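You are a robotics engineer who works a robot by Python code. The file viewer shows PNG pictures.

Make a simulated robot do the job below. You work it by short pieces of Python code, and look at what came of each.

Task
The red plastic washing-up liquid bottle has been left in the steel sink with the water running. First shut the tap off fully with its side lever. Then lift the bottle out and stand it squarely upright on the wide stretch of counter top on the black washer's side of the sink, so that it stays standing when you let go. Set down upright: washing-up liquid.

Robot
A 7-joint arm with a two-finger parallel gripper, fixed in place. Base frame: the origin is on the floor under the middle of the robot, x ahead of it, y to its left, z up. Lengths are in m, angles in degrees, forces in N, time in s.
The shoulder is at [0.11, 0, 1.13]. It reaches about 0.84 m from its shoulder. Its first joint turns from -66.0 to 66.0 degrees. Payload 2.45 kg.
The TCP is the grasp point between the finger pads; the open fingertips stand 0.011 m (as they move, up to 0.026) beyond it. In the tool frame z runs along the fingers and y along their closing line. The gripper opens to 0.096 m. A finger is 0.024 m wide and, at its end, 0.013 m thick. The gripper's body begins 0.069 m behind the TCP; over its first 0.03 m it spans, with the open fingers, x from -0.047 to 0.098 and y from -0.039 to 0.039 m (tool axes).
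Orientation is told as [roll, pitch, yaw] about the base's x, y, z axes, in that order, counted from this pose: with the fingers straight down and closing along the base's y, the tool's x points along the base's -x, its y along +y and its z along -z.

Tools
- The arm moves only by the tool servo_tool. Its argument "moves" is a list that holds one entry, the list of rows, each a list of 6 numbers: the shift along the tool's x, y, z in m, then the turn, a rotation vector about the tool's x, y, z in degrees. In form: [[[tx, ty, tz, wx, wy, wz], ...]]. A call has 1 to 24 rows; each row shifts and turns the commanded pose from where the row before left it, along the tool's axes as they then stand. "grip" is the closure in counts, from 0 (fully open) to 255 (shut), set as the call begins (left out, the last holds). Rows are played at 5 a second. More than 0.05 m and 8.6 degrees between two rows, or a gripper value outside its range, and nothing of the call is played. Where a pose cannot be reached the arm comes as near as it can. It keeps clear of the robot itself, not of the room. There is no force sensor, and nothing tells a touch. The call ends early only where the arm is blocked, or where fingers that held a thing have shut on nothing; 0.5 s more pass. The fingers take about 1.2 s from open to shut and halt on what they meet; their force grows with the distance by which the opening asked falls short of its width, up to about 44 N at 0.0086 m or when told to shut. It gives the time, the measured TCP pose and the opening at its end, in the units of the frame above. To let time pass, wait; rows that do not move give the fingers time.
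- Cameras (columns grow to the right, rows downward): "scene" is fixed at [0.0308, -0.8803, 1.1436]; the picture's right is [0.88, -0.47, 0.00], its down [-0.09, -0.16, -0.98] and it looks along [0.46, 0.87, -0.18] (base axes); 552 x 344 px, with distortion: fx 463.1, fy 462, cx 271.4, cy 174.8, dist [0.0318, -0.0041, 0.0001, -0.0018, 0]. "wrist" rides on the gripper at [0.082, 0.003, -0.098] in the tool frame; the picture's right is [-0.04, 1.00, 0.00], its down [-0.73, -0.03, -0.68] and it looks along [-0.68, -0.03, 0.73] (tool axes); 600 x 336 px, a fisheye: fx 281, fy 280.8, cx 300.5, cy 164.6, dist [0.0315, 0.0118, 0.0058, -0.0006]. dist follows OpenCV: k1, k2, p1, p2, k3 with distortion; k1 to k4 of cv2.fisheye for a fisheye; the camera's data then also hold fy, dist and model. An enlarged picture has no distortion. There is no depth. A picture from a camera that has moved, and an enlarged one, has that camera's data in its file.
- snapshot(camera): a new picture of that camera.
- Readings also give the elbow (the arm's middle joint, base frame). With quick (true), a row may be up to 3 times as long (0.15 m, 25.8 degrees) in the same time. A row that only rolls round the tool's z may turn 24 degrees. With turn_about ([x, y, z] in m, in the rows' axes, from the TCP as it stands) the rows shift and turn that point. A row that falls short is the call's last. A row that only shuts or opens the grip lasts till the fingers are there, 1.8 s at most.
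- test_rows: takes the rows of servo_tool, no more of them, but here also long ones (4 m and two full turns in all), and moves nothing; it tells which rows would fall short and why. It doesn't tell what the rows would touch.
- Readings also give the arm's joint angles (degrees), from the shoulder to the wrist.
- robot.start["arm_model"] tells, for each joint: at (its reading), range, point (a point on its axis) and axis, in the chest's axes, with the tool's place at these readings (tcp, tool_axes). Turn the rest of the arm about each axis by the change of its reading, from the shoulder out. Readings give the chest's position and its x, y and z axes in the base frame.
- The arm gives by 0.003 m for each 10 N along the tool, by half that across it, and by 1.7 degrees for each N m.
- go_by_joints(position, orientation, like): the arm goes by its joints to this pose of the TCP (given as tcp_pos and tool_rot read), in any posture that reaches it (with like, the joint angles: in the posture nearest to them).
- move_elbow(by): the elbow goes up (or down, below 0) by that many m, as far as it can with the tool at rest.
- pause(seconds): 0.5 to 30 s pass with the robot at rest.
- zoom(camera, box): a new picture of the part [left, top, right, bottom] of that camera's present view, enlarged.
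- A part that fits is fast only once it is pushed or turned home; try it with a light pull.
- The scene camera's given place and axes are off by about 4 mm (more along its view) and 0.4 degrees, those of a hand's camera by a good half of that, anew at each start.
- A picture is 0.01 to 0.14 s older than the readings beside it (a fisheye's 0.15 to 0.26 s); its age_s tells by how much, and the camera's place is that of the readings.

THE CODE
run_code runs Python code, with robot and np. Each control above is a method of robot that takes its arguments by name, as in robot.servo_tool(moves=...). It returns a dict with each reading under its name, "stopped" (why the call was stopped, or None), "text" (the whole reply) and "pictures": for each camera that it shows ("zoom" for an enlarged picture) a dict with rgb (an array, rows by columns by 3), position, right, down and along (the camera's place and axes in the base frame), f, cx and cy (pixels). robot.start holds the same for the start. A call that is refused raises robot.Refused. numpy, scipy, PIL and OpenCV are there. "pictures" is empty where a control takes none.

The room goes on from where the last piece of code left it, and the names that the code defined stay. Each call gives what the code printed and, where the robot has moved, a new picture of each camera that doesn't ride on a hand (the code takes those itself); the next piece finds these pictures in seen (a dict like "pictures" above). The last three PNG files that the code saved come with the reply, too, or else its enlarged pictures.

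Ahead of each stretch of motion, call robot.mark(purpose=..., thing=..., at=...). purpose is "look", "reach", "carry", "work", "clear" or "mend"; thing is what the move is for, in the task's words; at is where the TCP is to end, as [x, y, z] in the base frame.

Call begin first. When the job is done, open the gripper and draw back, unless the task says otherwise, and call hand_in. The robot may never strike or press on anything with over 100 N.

Request:
begin()

```text
The code runs in /workdir/runs/start0.
t: 0.0
tcp_pos: [0.3481, 0.1729, 1.1304]
tool_rot: [0.0, 0.0, 0.0]
opening: 0.096
joint angles: [-36.0, -2.3, 0.1, 118.6, 0.0, 63.7, 36.1]
elbow: [0.1216, 0.0092, 1.4544]
chest position: [0.1104, 0.0004, 1.1304]
chest axes: [[1.0, 0.0, 0.0], [0.0, 1.0, 0.0], [0.0, 0.0, 1.0]]
at 0 s; pictures: scene
```

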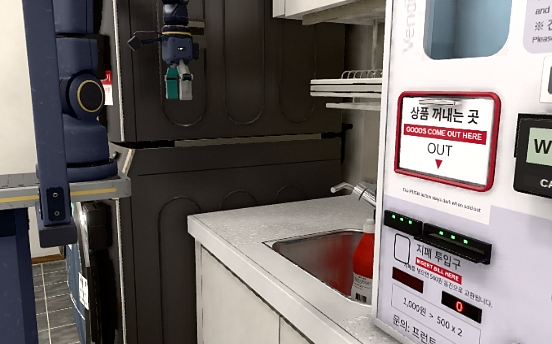

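```python
print(robot.start.keys())
print(robot.start['text'])
print(robot.start['arm_model'])
from PIL import Image
r=robot.snapshot(camera='wrist')
p=r['pictures']['wrist']
print({k:v for k,v in p.items() if k!='rgb'})
Image.fromarray(p['rgb']).resize((1200,672),Image.LANCZOS).save('w0.png')
W0=p
z=robot.zoom(camera='scene',box=[260,150,420,330])
Z0=z['pictures']['zoom']
print({k:v for k,v in Z0.items() if k!='rgb'},Z0['rgb'].shape)
Image.fromarray(Z0['rgb']).save('z0.png')
```

```text
dict_keys(['stopped', 'text', 't', 'tcp_pos', 'tool_rot', 'opening', 'joint angles', 'elbow', 'chest position', 'chest axes', 'pictures', 'arm_model'])
t: 0.0
tcp_pos: [0.3481, 0.1729, 1.1304]
tool_rot: [0.0, 0.0, 0.0]
opening: 0.096
joint angles: [-36.0, -2.3, 0.1, 118.6, 0.0, 63.7, 36.1]
elbow: [0.1216, 0.0092, 1.4544]
chest position: [0.1104, 0.0004, 1.1304]
chest axes: [[1.0, 0.0, 0.0], [0.0, 1.0, 0.0], [0.0, 0.0, 1.0]]
{'at': [-36.0, -2.3, 0.07, 118.61, 0.0, 63.7, 36.07], 'range': [[-64.0, 64.0], [-84.0, 118.0], [-147.0, 147.0], [2.0, 147.0], [-164.0, 164.0], [-115.0, 115.0], [-172.0, 172.0]], 'point': [[0.0, 0.0, -0.116], [0.0, 0.0, 0.0], [-0.0031, -0.0023, 0.0966], [0.012, 0.0087, 0.3233], [0.0909, 0.0662, 0.306], [0.2376, 0.1731, 0.2163], [0.2376, 0.1731, 0.1513]], 'axis': [[0.0, 0.0, -1.0], [-0.5878, 0.809, 0.0], [-0.0325, -0.0236, 0.9992], [-0.5888, 0.8083, 0.0], [0.7246, 0.5278, -0.4431], [-0.5888, 0.8083, 0.0], [0.0, -0.0001, -1.0]], 'slides': [False, False, False, False, False, False, False], 'tcp': [0.2376, 0.173, -0.0003], 'tool_axes': [[-1.0, 0.0, 0.0], [0.0, 1.0, -0.0001], [0.0, -0.0001, -1.0]]}
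{'position': array([0.265 , 0.1764, 1.2269]), 'right': array([ 4.020e-02,  9.992e-01, -5.000e-04]), 'down': array([ 0.7342, -0.0292,  0.6783]), 'along': array([ 0.6777, -0.0276, -0.7348]), 'f': 281.0, 'cx': 300.5, 'cy': 164.6, 'fy': 280.8, 'dist': array([ 0.0315,  0.0118,  0.0058, -0.0006]), 'model': 'fisheye', 'age_s': 0.186}
{'position': array([ 0.0308, -0.8803,  1.1436]), 'right': array([ 0.8818, -0.4715,  0.    ]), 'down': array([-0.0851, -0.1592, -0.9836]), 'along': array([ 0.4638,  0.8674, -0.1806]), 'f': 892.5, 'cx': 143.9, 'cy': 47.8, 'age_s': 0.058} (347, 552, 3)
at 0 s; pictures: w0.png, z0.png
```

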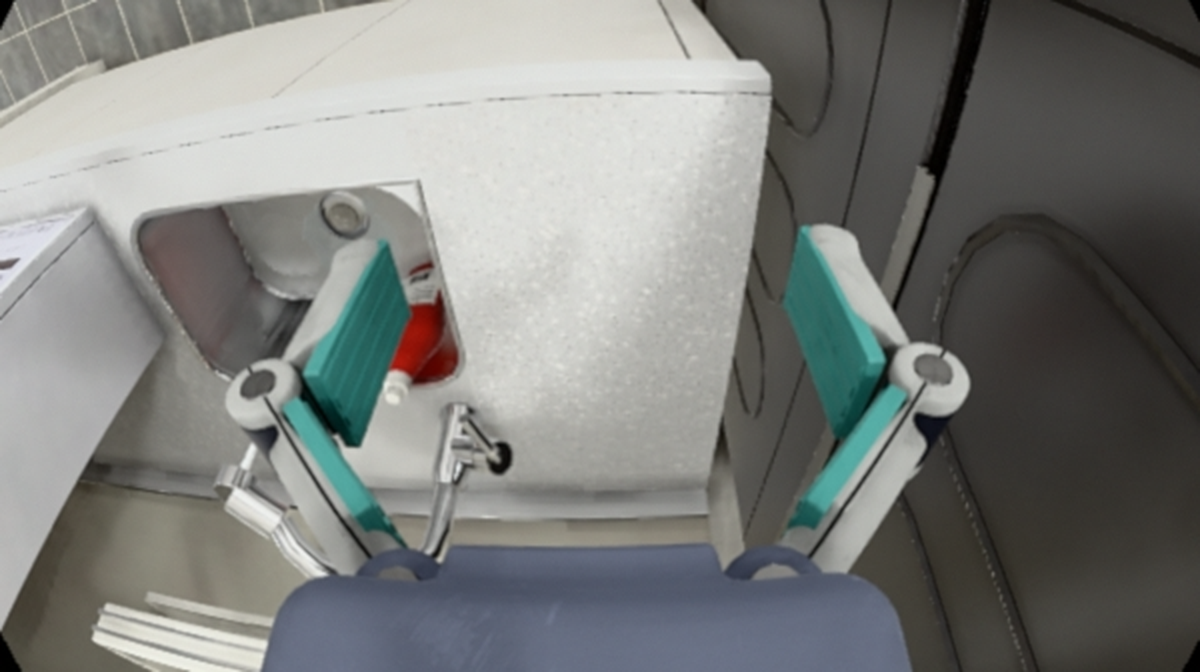

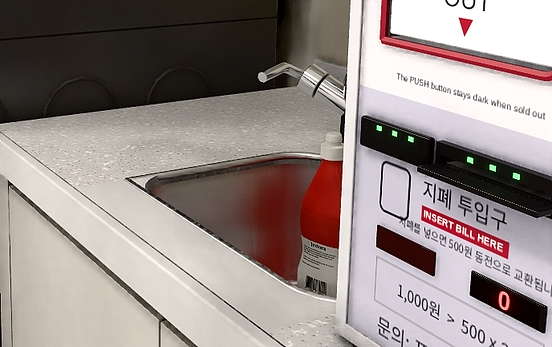

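```python
def zoom(cam,box,name,scale=2):
    z=robot.zoom(camera=cam,box=box)['pictures']['zoom']
    im=Image.fromarray(z['rgb']); im.resize((im.width*scale,im.height*scale),Image.LANCZOS).save(name)
    print(name,{k:v for k,v in z.items() if k!='rgb'},z['rgb'].shape)
    return z
Zs1=zoom('scene',[310,165,400,235],'zs1.png')
Zs2=zoom('scene',[320,205,410,315],'zs2.png')
Zw1=zoom('wrist',[170,160,290,290],'zw1.png')
```

```text
zs1.png {'position': array([ 0.0308, -0.8803,  1.1436]), 'right': array([ 0.8818, -0.4715,  0.    ]), 'down': array([-0.0851, -0.1592, -0.9836]), 'along': array([ 0.4638,  0.8674, -0.1806]), 'f': 2289.1, 'cx': -137.1, 'cy': 48.4, 'age_s': 0.058} (347, 552, 3)
zs2.png {'position': array([ 0.0308, -0.8803,  1.1436]), 'right': array([ 0.8818, -0.4715,  0.    ]), 'down': array([-0.0851, -0.1592, -0.9836]), 'along': array([ 0.4638,  0.8674, -0.1806]), 'f': 1460.7, 'cx': -18.9, 'cy': -95.3, 'age_s': 0.058} (347, 552, 3)
zw1.png {'position': array([0.265 , 0.1764, 1.2269]), 'right': array([ 4.020e-02,  9.992e-01, -5.000e-04]), 'down': array([ 0.7342, -0.0292,  0.6783]), 'along': array([ 0.6777, -0.0276, -0.7348]), 'f': 1137.1, 'cx': 622.9, 'cy': 19.6, 'age_s': 0.186} (600, 600, 3)
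at 0 s; pictures: zs1.png, zs2.png, zw1.png
```

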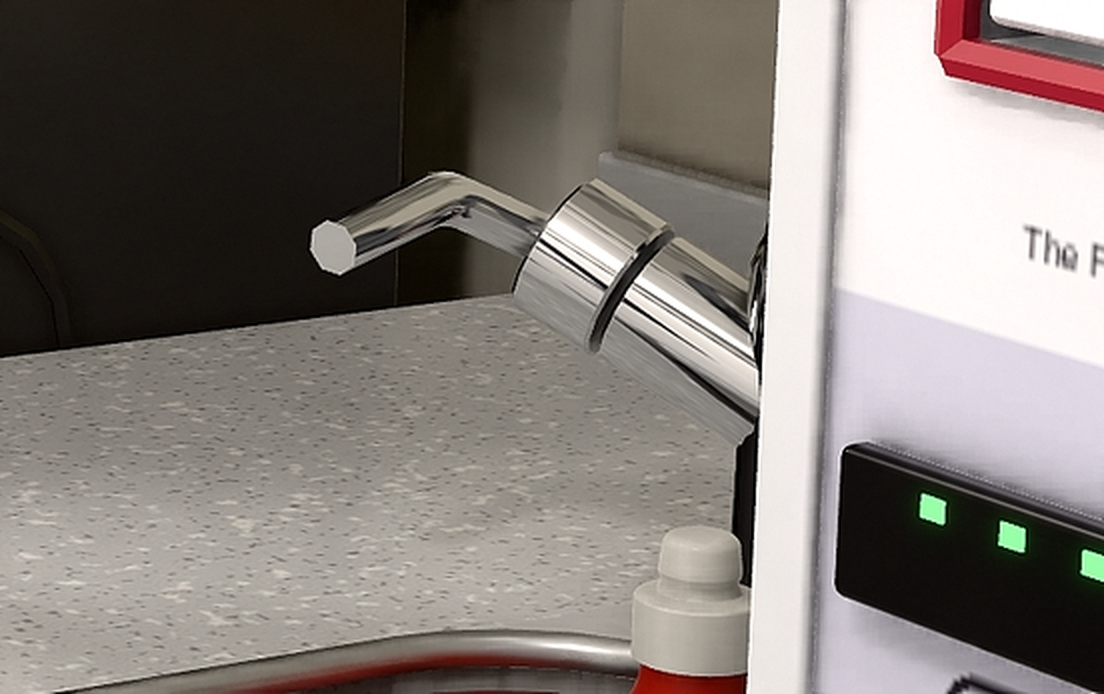

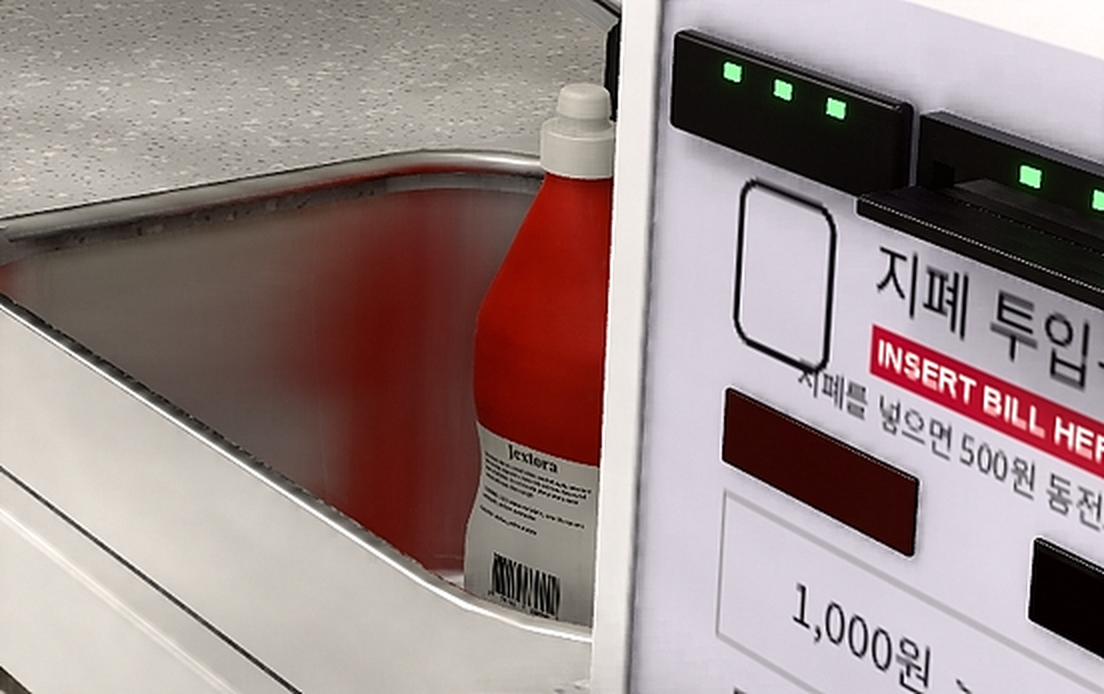

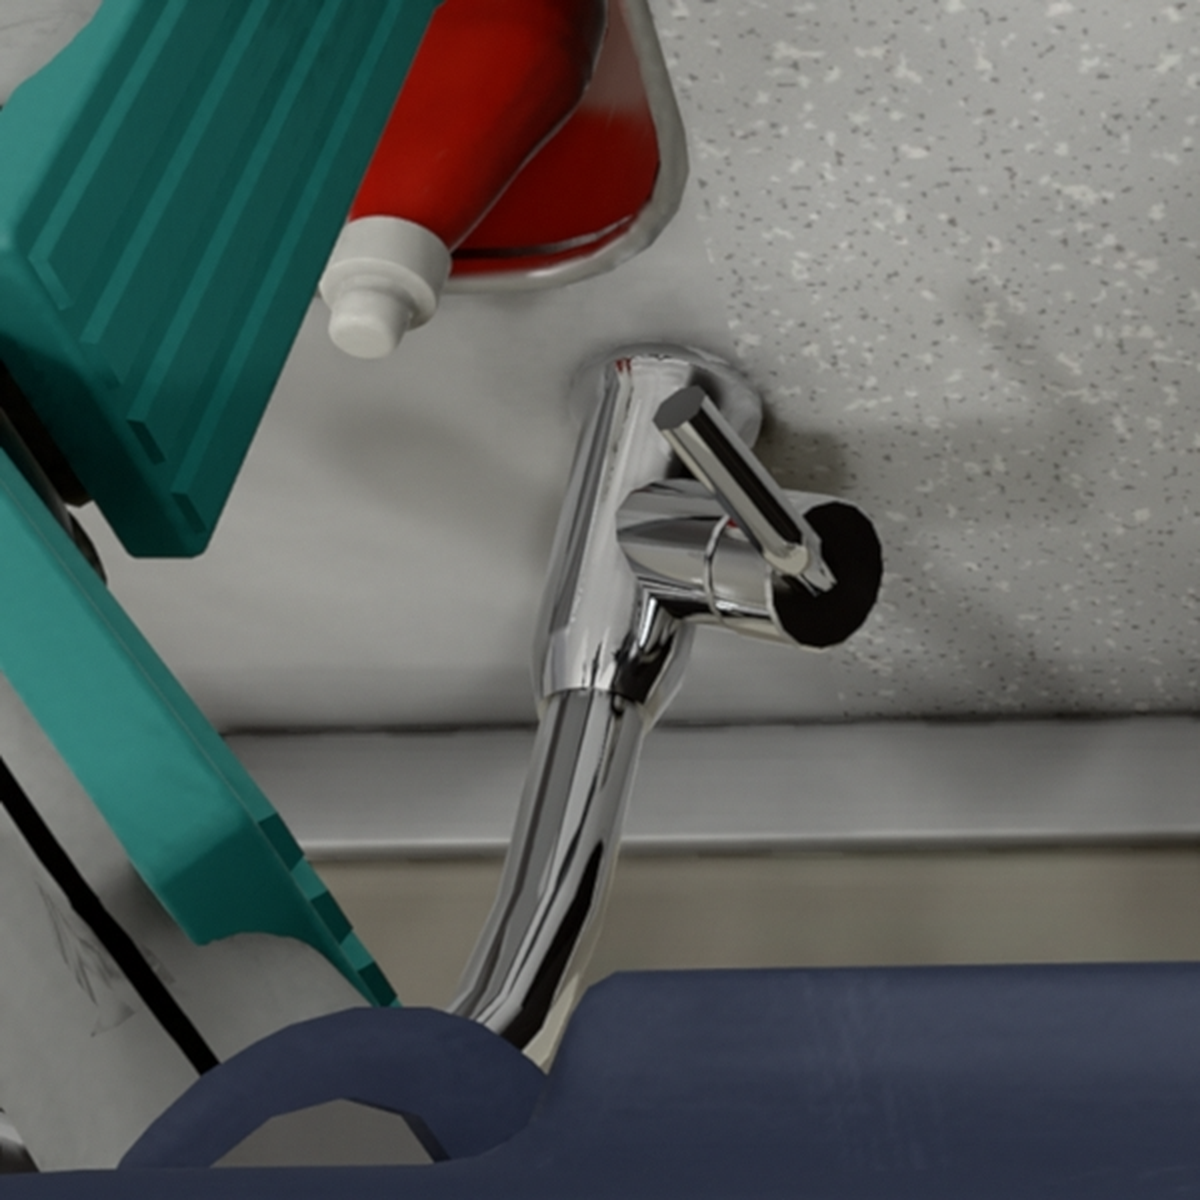

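```python
import cv2
from scipy.spatial.transform import Rotation as Rot
np.set_printoptions(precision=4,suppress=True)
def ray(p,u,v,s=1):
    u=(u+0.5)/s-0.5; v=(v+0.5)/s-0.5
    f=p['f'];fy=p.get('fy',f)
    if 'dist' in p and p['dist'] is not None:
        K=np.array([[f,0,p['cx']],[0,fy,p['cy']],[0,0,1.]])
        pt=np.array([[[u,v]]],float)
        if p.get('model')=='fisheye': x,y=cv2.fisheye.undistortPoints(pt,K,np.array(p['dist'],float))[0,0]
        else: x,y=cv2.undistortPoints(pt,K,np.array(p['dist'],float))[0,0]
    else:
        x=(u-p['cx'])/f;y=(v-p['cy'])/fy
    d=np.array(p['along'])+x*np.array(p['right'])+y*np.array(p['down'])
    return np.array(p['position'],float),d/np.linalg.norm(d)
def proj(p,X,s=1):
    X=np.atleast_2d(X)-np.array(p['position'])
    c=np.stack([X@p['right'],X@p['down'],X@p['along']],1)
    f=p['f'];fy=p.get('fy',f)
    K=np.array([[f,0,p['cx']],[0,fy,p['cy']],[0,0,1.]])
    if 'dist' in p and p['dist'] is not None:
        if p.get('model')=='fisheye': uv=cv2.fisheye.projectPoints(c.reshape(-1,1,3),np.zeros(3),np.zeros(3),K,np.array(p['dist'],float))[0][:,0]
        else: uv=cv2.projectPoints(c,np.zeros(3),np.zeros(3),K,np.array(p['dist'],float))[0][:,0]
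    else: uv=np.stack([f*c[:,0]/c[:,2]+p['cx'],fy*c[:,1]/c[:,2]+p['cy']],1)
    return (uv+0.5)*s-0.5
def tri(*rays):
    A=np.zeros((3,3));b=np.zeros(3)
    for o,d in rays:
        M=np.eye(3)-np.outer(d,d);A+=M;b+=M@o
    X=np.linalg.solve(A,b)
    return X,[round(float(np.linalg.norm(np.cross(X-o,d))),4) for o,d in rays]
def onz(r,z):
    o,d=r;return o+d*(z-o[2])/d[2]
S0=robot.start['pictures']['scene']
print('tip',tri(ray(Zs1,332,247,2),ray(Zw1,678,408,2)))
print('bend',tri(ray(Zs1,455,195,2),ray(Zw1,795,555,2)))
print('root',tri(ray(Zs1,550,236,2),ray(Zw1,826,574,2)))
print('ring',tri(ray(Zs1,632,289,2),ray(Zw1,757,560,2)))
print('captop',tri(ray(Zs1,701,533,2),ray(Zw1,362,333,2)))
print('corner',tri(ray(S0,187,216),ray(W0,770,75,2)))
print('sinkcorner',tri(ray(Z0,126,178),ray(W0,418,181,2)))
Zw2=zoom('wrist',[60,190,190,320],'zw2.png')
Zs3=zoom('scene',[260,0,400,130],'zs3.png')
Zw3=zoom('wrist',[150,80,260,190],'zw3.png')
```

```text
tip (array([0.6831, 0.0265, 0.8995]), [0.0038, 0.0038])
bend (array([0.7353, 0.0455, 0.9043]), [0.0035, 0.0035])
root (array([0.7662, 0.0459, 0.8898]), [0.0042, 0.0042])
ring (array([0.7757, 0.0242, 0.8787]), [0.0045, 0.0045])
captop (array([ 0.7173, -0.074 ,  0.8461]), [0.0047, 0.0047])
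corner (array([0.3976, 0.2995, 0.8059]), [0.0049, 0.0049])
sinkcorner (array([0.4786, 0.0084, 0.8046]), [0.0039, 0.0039])
zw2.png {'position': array([0.265 , 0.1764, 1.2269]), 'right': array([ 0.0402,  0.9992, -0.0005]), 'down': array([ 0.7342, -0.0292,  0.6783]), 'along': array([ 0.6777, -0.0276, -0.7348]), 'f': 727.1, 'cx': 900.6, 'cy': -26.0, 'age_s': 0.186} (600, 600, 3)
zs3.png {'position': array([ 0.0308, -0.8803,  1.1436]), 'right': array([ 0.8818, -0.4715,  0.    ]), 'down': array([-0.0851, -0.1592, -0.9836]), 'along': array([ 0.4638,  0.8674, -0.1806]), 'f': 1237.7, 'cx': 119.4, 'cy': 466.2, 'age_s': 0.058} (347, 552, 3)
zw3.png {'position': array([0.265 , 0.1764, 1.2269]), 'right': array([ 0.0402,  0.9992, -0.0005]), 'down': array([ 0.7342, -0.0292,  0.6783]), 'along': array([ 0.6777, -0.0276, -0.7348]), 'f': 1306.4, 'cx': 789.5, 'cy': 457.1, 'age_s': 0.186} (600, 600, 3)
at 0 s; pictures: zw2.png, zs3.png, zw3.png
```

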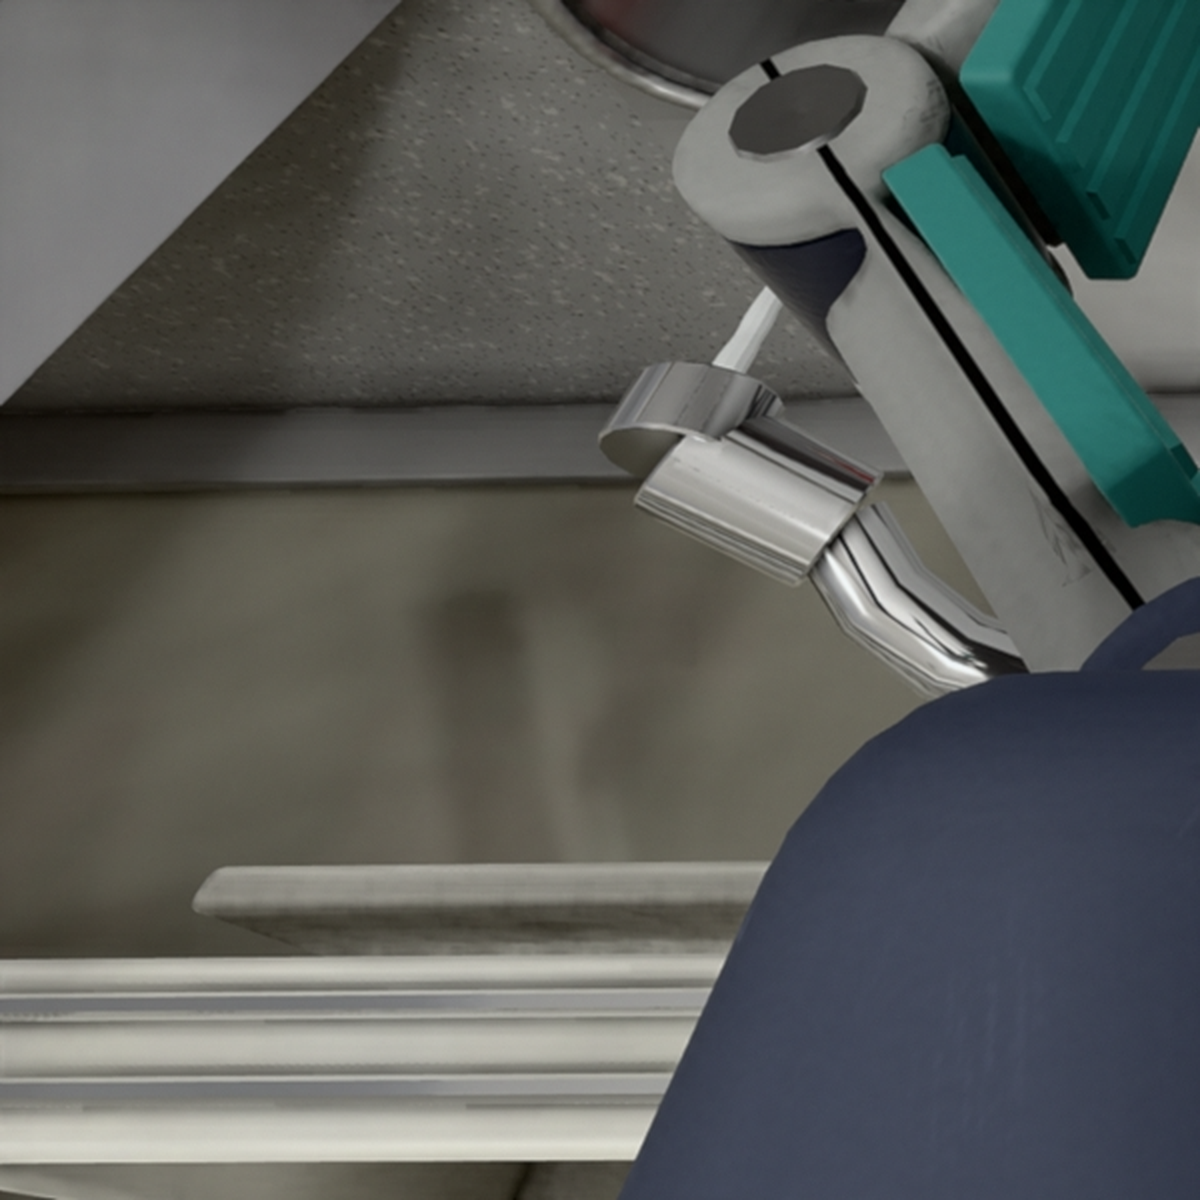

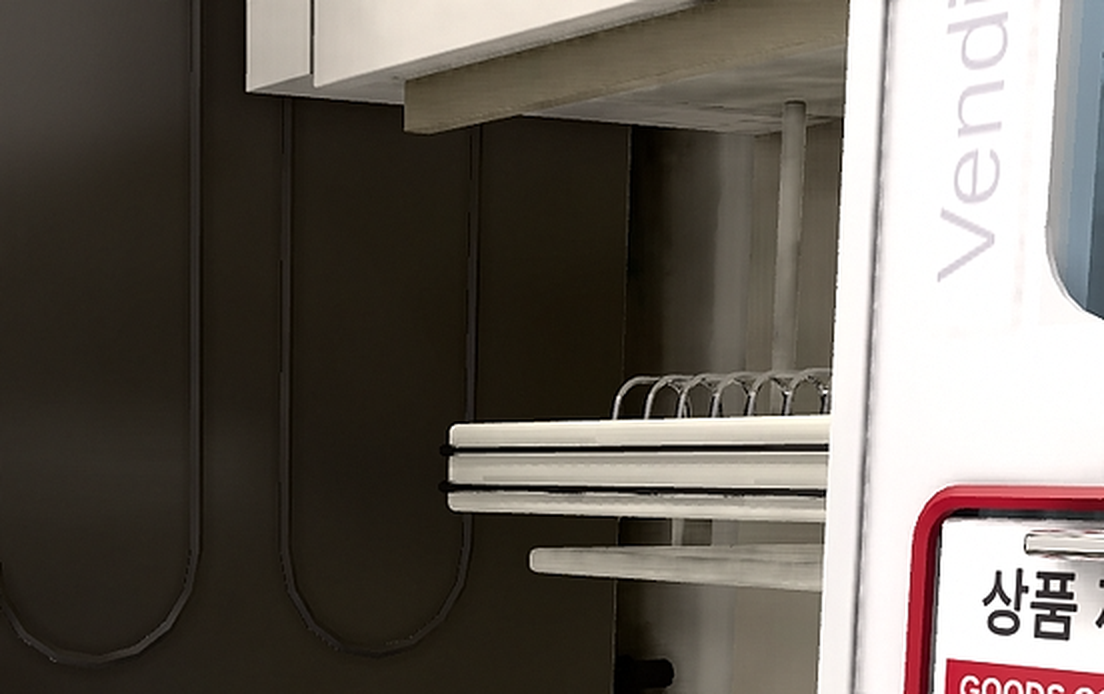

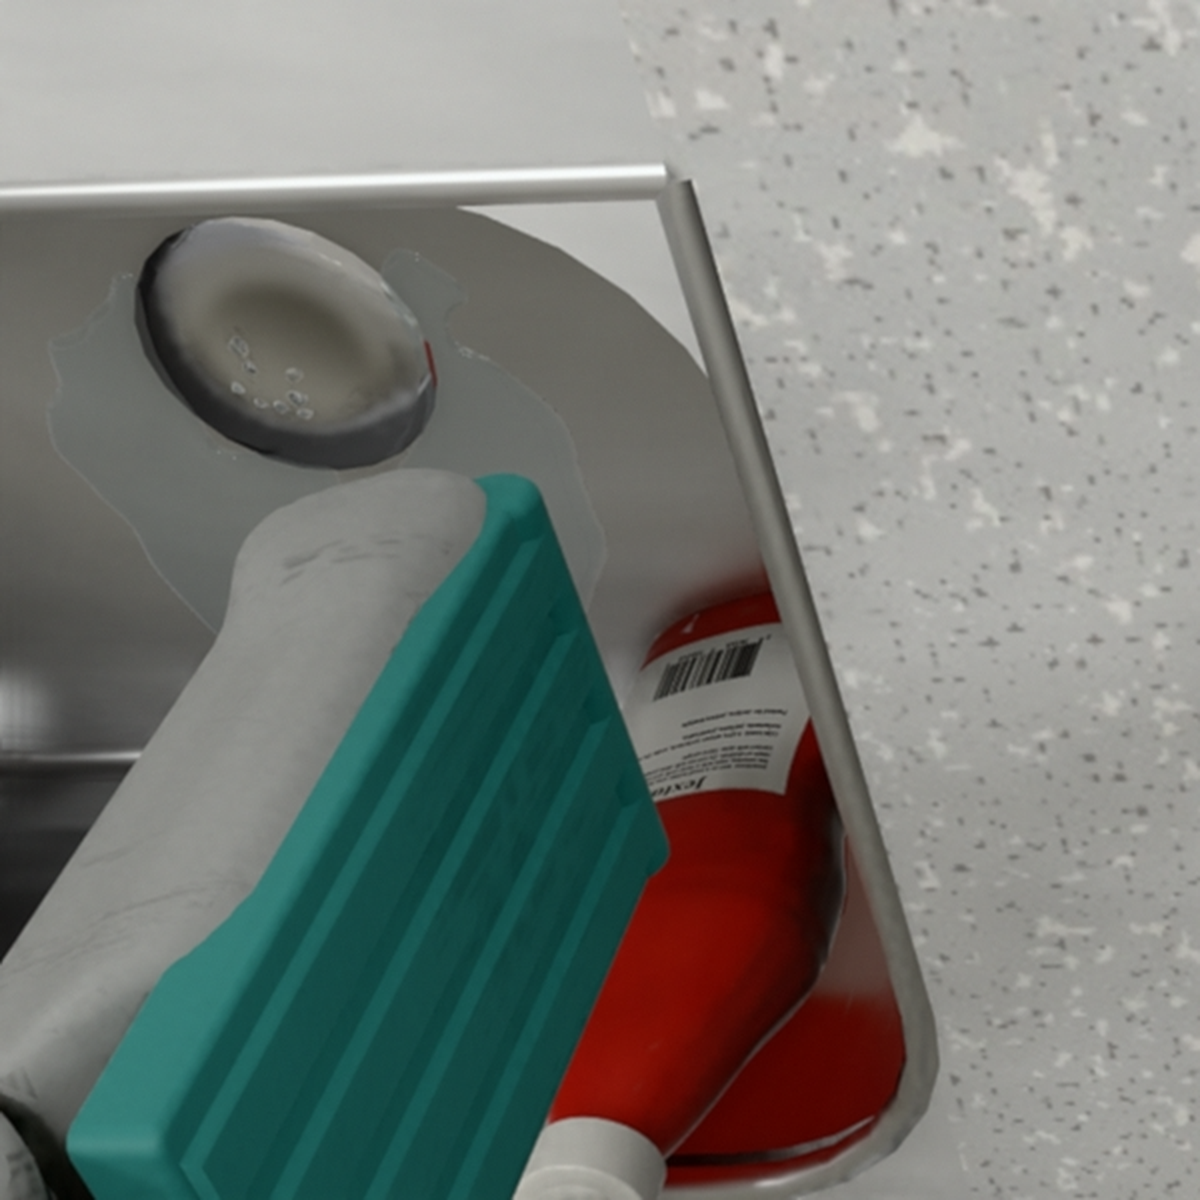

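```python
Zs4=zoom('scene',[140,50,220,108],'zs4.png')
Zw4=zoom('wrist',[205,190,275,260],'zw4.png')
Zs5=zoom('scene',[60,0,260,125],'zs5.png')
for nm,X in [('tipL',[0.3481,0.1729+0.048,1.1304-0.011]),('tipR',[0.3481,0.1729-0.048,1.1304-0.011])]:
    for dx in(-0.012,0.012):
        Y=np.array(X)+[dx,0,0]
        print(nm,dx,proj(Zs4,Y,2),proj(W0,Y,2))
```

```text
zs4.png {'position': array([ 0.0308, -0.8803,  1.1436]), 'right': array([ 0.8818, -0.4715,  0.    ]), 'down': array([-0.0851, -0.1592, -0.9836]), 'along': array([ 0.4638,  0.8674, -0.1806]), 'f': 2766.2, 'cx': 819.3, 'cy': 744.9, 'age_s': 0.058} (347, 552, 3)
zw4.png {'position': array([0.265 , 0.1764, 1.2269]), 'right': array([ 0.0402,  0.9992, -0.0005]), 'down': array([ 0.7342, -0.0292,  0.6783]), 'along': array([ 0.6777, -0.0276, -0.7348]), 'f': 2187.2, 'cx': 799.2, 'cy': -198.6, 'age_s': 0.186} (600, 600, 3)
zs5.png {'position': array([ 0.0308, -0.8803,  1.1436]), 'right': array([ 0.8818, -0.4715,  0.    ]), 'down': array([-0.0851, -0.1592, -0.9836]), 'along': array([ 0.4638,  0.8674, -0.1806]), 'f': 1285.2, 'cx': 582.1, 'cy': 483.9, 'age_s': 0.058} (347, 552, 3)
tipL -0.012 [[383.0376 598.5593]] [[802.9306 236.1651]]
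tipL 0.012 [[500.8719 597.3247]] [[786.2512 312.918 ]]
tipR -0.012 [[526.3019 608.6756]] [[398.9624 249.6052]]
tipR 0.012 [[652.1219 607.2316]] [[422.5597 323.7209]]
at 0 s; pictures: zs4.png, zw4.png, zs5.png
```

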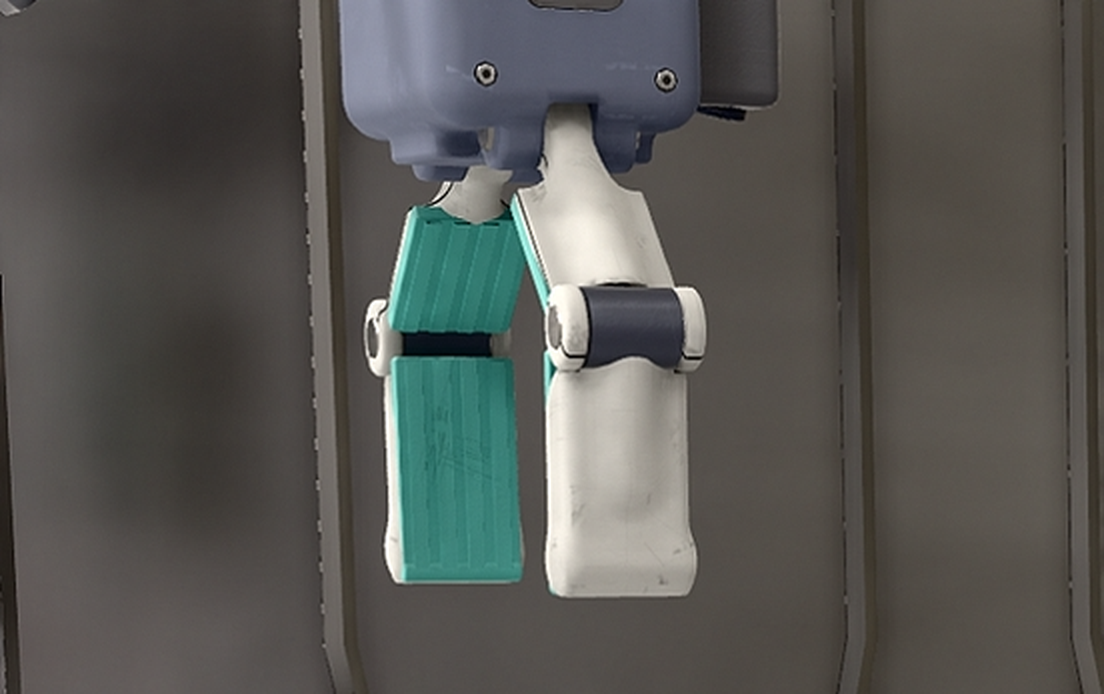

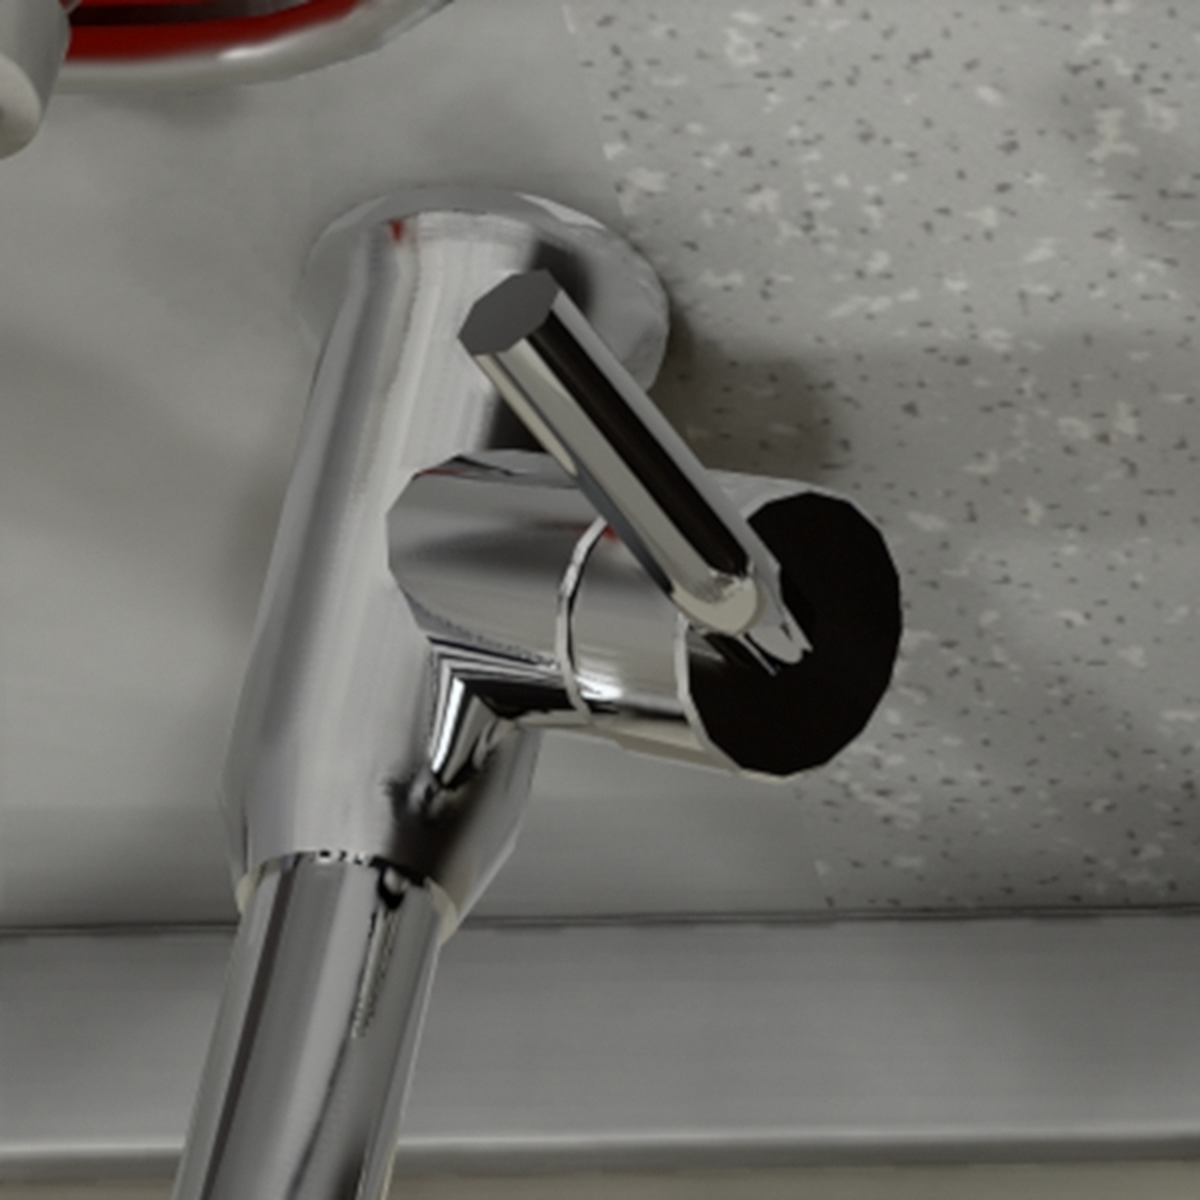

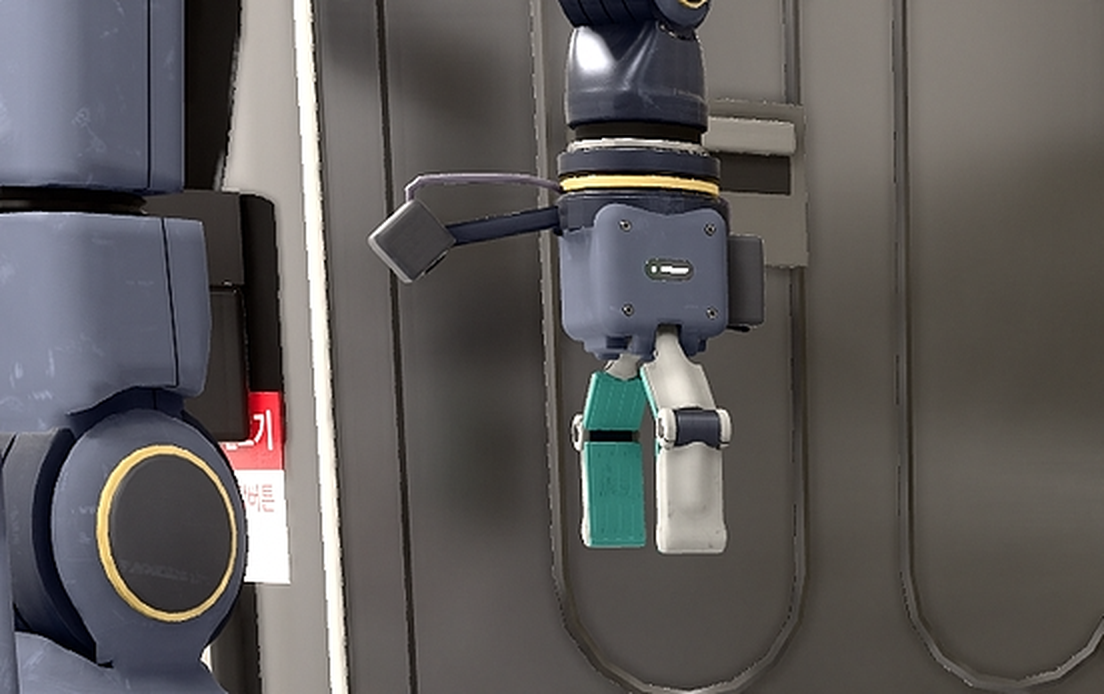

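```python
from scipy.optimize import least_squares
def corr(p,rv,dp=(0,0,0)):
    # rv, dp in camera axes (right, down, along)
    q=dict(p);B=np.stack([p['right'],p['down'],p['along']],1)
    B2=B@Rot.from_rotvec(rv).as_matrix()
    q['right'],q['down'],q['along']=B2.T
    q['position']=np.array(p['position'])+B@np.array(dp)
    return q
pairs={'tip':((Zs1,332,247,2),(Zw4,508,312,2)),
'root':((Zs1,554,235,2),(Zw4,795,633,2)),
'captop':((Zs1,701,533,2),(Zw1,362,335,2)),
'sinkc':((Z0,126,178,1),(Zw3,680,175,2))}
known=[(Zs4,402,583,[0.3361,0.2209,1.1194]),(Zs4,523,581,[0.3601,0.2209,1.1194])]
knownw=[(W0,805,227,[0.3361,0.2209,1.1194]),(W0,783,303,[0.3601,0.2209,1.1194]),(W0,388,239,[0.3361,0.1249,1.1194]),(W0,412,317,[0.3601,0.1249,1.1194])]
def res(x):
    r=list(x[0:3]/np.radians(.3))+list(x[3:6]/.003)+list(x[6:9]/np.radians(.2))+list(x[9:12]/.002)
    for k,(a,b) in pairs.items():
        o1,d1=ray(corr(a[0],x[:3],x[3:6]),*a[1:]);o2,d2=ray(corr(b[0],x[6:9],x[9:12]),*b[1:])
        n=np.cross(d1,d2);n/=np.linalg.norm(n);r.append((o1-o2)@n/.0007)
    for p,u,v,X in known: r+=list((proj(corr(p,x[:3],x[3:6]),X,2)[0]-[u,v])/6)
    for p,u,v,X in knownw: r+=list((proj(corr(p,x[6:9],x[9:12]),X,2)[0]-[u,v])/5)
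    return np.array(r)
s=least_squares(res,np.zeros(12),x_scale=.003);cx=s.x;print(np.degrees(cx[:3]),cx[3:6],np.degrees(cx[6:9]),cx[9:],s.fun)
CS=lambda p:corr(p,cx[:3],cx[3:6]); CW=lambda p:corr(p,cx[6:9],cx[9:12])
P={}
pairs2=dict(pairs);pairs2['bend']=((Zs1,455,196,2),(Zw4,722,585,2));pairs2['corner']=((S0,187,216,1),(W0,770,75,2))
for k,(a,b) in pairs2.items():
    P[k],e=tri(ray(CS(a[0]),*a[1:]),ray(CW(b[0]),*b[1:]));print(k,P[k],e)
n1=np.cross(ray(CS(Zs1),554,235,2)[1],ray(CS(Zs1),632,290,2)[1]);n2=np.cross(ray(CW(Zw4),795,633,2)[1],ray(CW(Zw4),530,588,2)[1])
ax=np.cross(n1,n2);ax/=np.linalg.norm(ax);ax*=np.sign(ax[2]);print('axis',ax)
for k in('bend','tip'):
    v=P[k]-P['root'];print(k,v@ax,v-(v@ax)*ax,np.linalg.norm(v-(v@ax)*ax))
print('tap base',onz(ray(CW(Zw4),482,310,2),P['sinkc'][2]))
print('backsplash',onz(ray(CW(Zw4),800,915,2),P['sinkc'][2]))
for uv in[(708,487),(466,370),(135,215),(230,378),(90,462)]: print(uv,onz(ray(CW(W0),*uv,2),P['sinkc'][2]))
```

```text
[-0.1564 -0.1755  0.1559] [-0.0012  0.0008 -0.0002] [-0.1312  0.0376 -0.0529] [0.0012 0.0016 0.0025] [-0.5214 -0.5851  0.5196 -0.394   0.2739 -0.063  -0.6559  0.1882 -0.2643
  0.621   0.81    1.2345  1.1216 -0.5183 -0.3365 -0.3942  0.3314  0.0132
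 -0.2275  0.0842 -0.7777 -0.1321  0.2787  0.449   0.4805  0.2272  0.5709
 -0.1916]
tip [0.6827 0.0298 0.898 ] [0.0004, 0.0004]
root [0.7667 0.0492 0.888 ] [0.0002, 0.0002]
captop [ 0.7176 -0.0707  0.8446] [0.0001, 0.0001]
sinkc [0.4782 0.0111 0.8021] [0.0001, 0.0001]
bend [0.7334 0.0474 0.9025] [0.0004, 0.0004]
corner [0.3974 0.3023 0.8028] [0.0002, 0.0002]
axis [-0.6248 -0.7473  0.2261]
bend 0.025408266379516157 [-0.0174  0.0172  0.0088] 0.02601434944254913
tip 0.06925305551211589 [-0.0408  0.0323 -0.0057] 0.05233973660139304
tap base [ 0.804  -0.0176  0.8021]
backsplash [0.9827 0.0029 0.8021]
(708, 487) [0.9796 0.3048 0.8021]
(466, 370) [0.7169 0.0071 0.8021]
(135, 215) [ 0.4758 -0.3265  0.8021]
(230, 378) [ 0.7284 -0.3277  0.8021]
(90, 462) [ 0.9811 -0.8706  0.8021]
at 0 s; pictures: none, as the robot has not moved
```

```python
def on_yline(rs,rw):
    # point on ray rs lying in plane through ray rw and the y axis
    n=np.cross(rw[1],[0,1,0]);o,d=rs;return o+d*((rw[0]-o)@n)/(d@n)
print('rack low',on_yline(ray(CS(Zs3),449,510,2),ray(CW(Zw2),600,957,2)))
print('rack top',on_yline(ray(CS(Zs3),450,426,2),ray(CW(Zw2),600,1160,2)))
print('tray low',on_yline(ray(CS(Zs3),531,572,2),ray(CW(Zw2),700,863,2)))
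def ony(r,y):
    o,d=r;return o+d*(y-o[1])/d[1]
def onx(r,x):
    o,d=r;return o+d*(x-o[0])/d[0]
print('cabinet',ony(ray(CS(Zs3),247,91,2),0.30))
for z in(0.92,0.95,0.98,1.01): print('spout',onz(ray(CW(Zw2),700,395,2),z))
for z in(0.60,0.63,0.66): print('drain',onz(ray(CW(Zw3),288,340,2),z),'bottle front',onz(ray(CW(Zw3),720,602,2),z))
print('vend',onz(ray(CW(W0),90,207,2),0.802),onz(ray(CW(W0),163,343,2),0.802),onz(ray(CS(S0),376,322),0.802))
# bottle profile in scene
c=P['captop'];o=CS(Zs2)['position'];n=c-o;n[2]=0;n/=np.linalg.norm(n);sd=np.array([n[1],-n[0],0])
def onpl(r,p0,n):
    o,d=r;return o+d*((p0-o)@n)/(d@n)
for Z,uv in[(Zs1,(660,545)),(Zs1,(741,545)),(Zs1,(657,578)),(Zs1,(633,600)),(Zs1,(632,657)),(Zs2,(545,180)),(Zs2,(510,250)),(Zs2,(478,315)),(Zs2,(473,370)),(Zs2,(478,430)),(Zs2,(466,530)),(Zs2,(464,590))]:
    X=onpl(ray(CS(Z),*uv,2),c,n);print(uv,round((X-c)@sd,4),round(X[2],4))
print('rod dia',54/2/2289*np.linalg.norm(P['tip']-o)*0.97)
Zs6=zoom('scene',[322,172,382,212],'zs6.png')
Zw5=zoom('wrist',[105,210,145,250],'zw5.png',1)
```

```text
rack low [0.7236 0.1985 1.1232]
rack top [0.729  0.2069 1.1652]
tray low [0.7557 0.1711 1.0921]
cabinet [0.662  0.3    1.3363]
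spout [ 0.7791 -0.2857  0.92  ]
spout [ 0.729  -0.2403  0.95  ]
spout [ 0.6789 -0.1949  0.98  ]
spout [ 0.6288 -0.1495  1.01  ]
drain [ 0.6219 -0.1877  0.6   ] bottle front [ 0.713  -0.0934  0.6   ]
drain [ 0.605  -0.1702  0.63  ] bottle front [ 0.6917 -0.0804  0.63  ]
drain [ 0.588  -0.1527  0.66  ] bottle front [ 0.6703 -0.0674  0.66  ]
vend [ 0.4561 -0.3907  0.802 ] [ 0.6626 -0.407   0.802 ] [ 0.4636 -0.3909  0.802 ]
(660, 545) -0.0093 0.8412
(741, 545) 0.0093 0.8423
(657, 578) -0.0097 0.8331
(633, 600) -0.015 0.8274
(632, 657) -0.0148 0.8134
(545, 180) -0.0131 0.8085
(510, 250) -0.025 0.7805
(478, 315) -0.036 0.7541
(473, 370) -0.0373 0.7322
(478, 430) -0.0347 0.7084
(466, 530) -0.0381 0.6677
(464, 590) -0.0381 0.6432
rod dia 0.013116991405658912
zs6.png {'position': array([ 0.0308, -0.8803,  1.1436]), 'right': array([ 0.8818, -0.4715,  0.    ]), 'down': array([-0.0851, -0.1592, -0.9836]), 'along': array([ 0.4638,  0.8674, -0.1806]), 'f': 4003.7, 'cx': -420.8, 'cy': 24.5, 'age_s': 0.058} (347, 552, 3)
zw5.png {'position': array([0.265 , 0.1764, 1.2269]), 'right': array([ 0.0402,  0.9992, -0.0005]), 'down': array([ 0.7342, -0.0292,  0.6783]), 'along': array([ 0.6777, -0.0276, -0.7348]), 'f': 2238.2, 'cx': 1930.3, 'cy': -312.7, 'age_s': 0.186} (600, 600, 3)
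at 0 s; pictures: zs6.png, zw5.png
```

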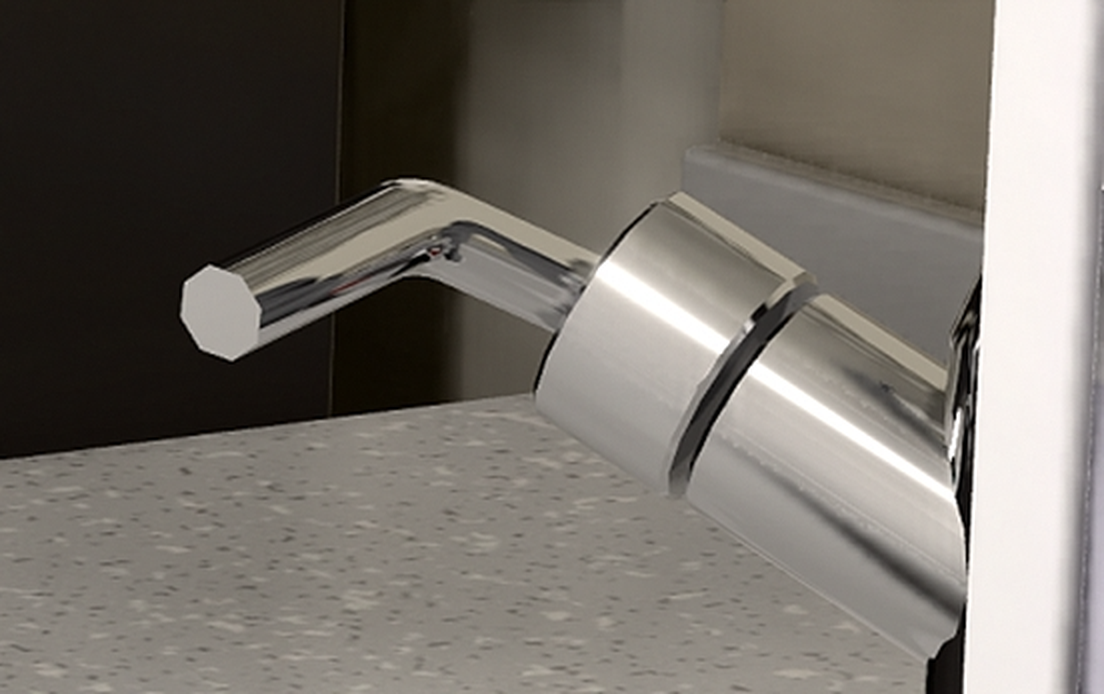

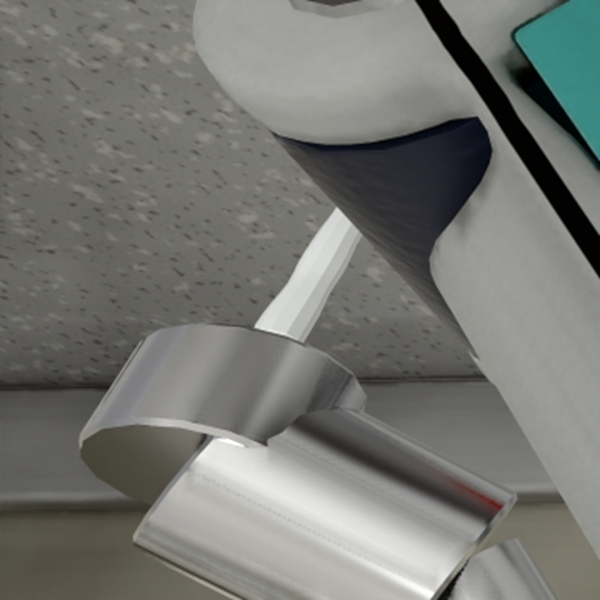

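```python
U=lambda v:np.array(v,float)/np.linalg.norm(v)
Zw6=zoom('wrist',[236,216,262,242],'zw6.png',2)
Zs7=zoom('scene',[328,180,352,196],'zs7.png',2)
t=U(P['tip']-P['bend']);u=U(np.cross([0,0,1],t));v=np.cross(t,u)
def angs(Z,C,pts,c,t,mod):
    u=U(np.cross([0,0,1],t));v=np.cross(t,u)
    X=np.array([onpl(ray(C(Z),*p,2),c,t) for p in pts]);X-=X.mean(0)
    a=np.degrees(np.arctan2(X@v,X@u));print(np.linalg.norm(X,axis=1),a%mod)
angs(Zs6,CS,[(213,265),(247,277),(262,311),(256,344),(233,361),(198,346),(181,317),(186,283)],P['tip'],t,45)
angs(Zw4,CW,[(512,273),(546,269),(559,287),(548,315),(512,346),(475,354),(458,334),(474,300)],P['tip'],t,45)
print(t)
# hub end face ellipse
g=cv2.cvtColor(Zw6['rgb'],cv2.COLOR_RGB2GRAY)
m=(g<45).astype(np.uint8);n_,lab,st,ce=cv2.connectedComponentsWithStats(cv2.morphologyEx(m,cv2.MORPH_OPEN,np.ones((5,5))));print(st)
```

```text
zw6.png {'position': array([0.265 , 0.1764, 1.2269]), 'right': array([ 0.0402,  0.9992, -0.0005]), 'down': array([ 0.7342, -0.0292,  0.6783]), 'along': array([ 0.6777, -0.0276, -0.7348]), 'f': 2238.2, 'cx': 722.8, 'cy': -229.2, 'age_s': 0.186} (600, 600, 3)
zs7.png {'position': array([ 0.0308, -0.8803,  1.1436]), 'right': array([ 0.8818, -0.4715,  0.    ]), 'down': array([-0.0851, -0.1592, -0.9836]), 'along': array([ 0.4638,  0.8674, -0.1806]), 'f': 7325.3, 'cx': -808.8, 'cy': -36.0, 'age_s': 0.058} (347, 552, 3)
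[0.007  0.0075 0.0071 0.0068 0.007  0.007  0.0073 0.007 ] [10.6602  7.9291 10.9369 12.171  13.7867  6.9867 13.1102 14.8847]
[0.0066 0.0065 0.0065 0.0064 0.0066 0.0069 0.007  0.0069] [12.8281 12.5198 15.457  20.6306 16.3369 16.7437 15.4713 15.5468]
[-0.9412 -0.3272 -0.0846]
[[     0      0    600    600 343919]
 [   179    100     26     30    397]
 [   180    136    107    131   2902]
 [   244    140     13     23    216]
 [   156    182     25     23    367]
 [   257    226    109    144   9452]
 [   236    262     10     11     75]
 [   143    321     53     21    733]
 [   207    333      5      5     25]
 [   105    363     49     64   1563]
 [    97    413      7      6     40]
 [    99    428     12     11    101]
 [    74    576     13     24    210]]
at 0 s; pictures: zw6.png, zs7.png
```

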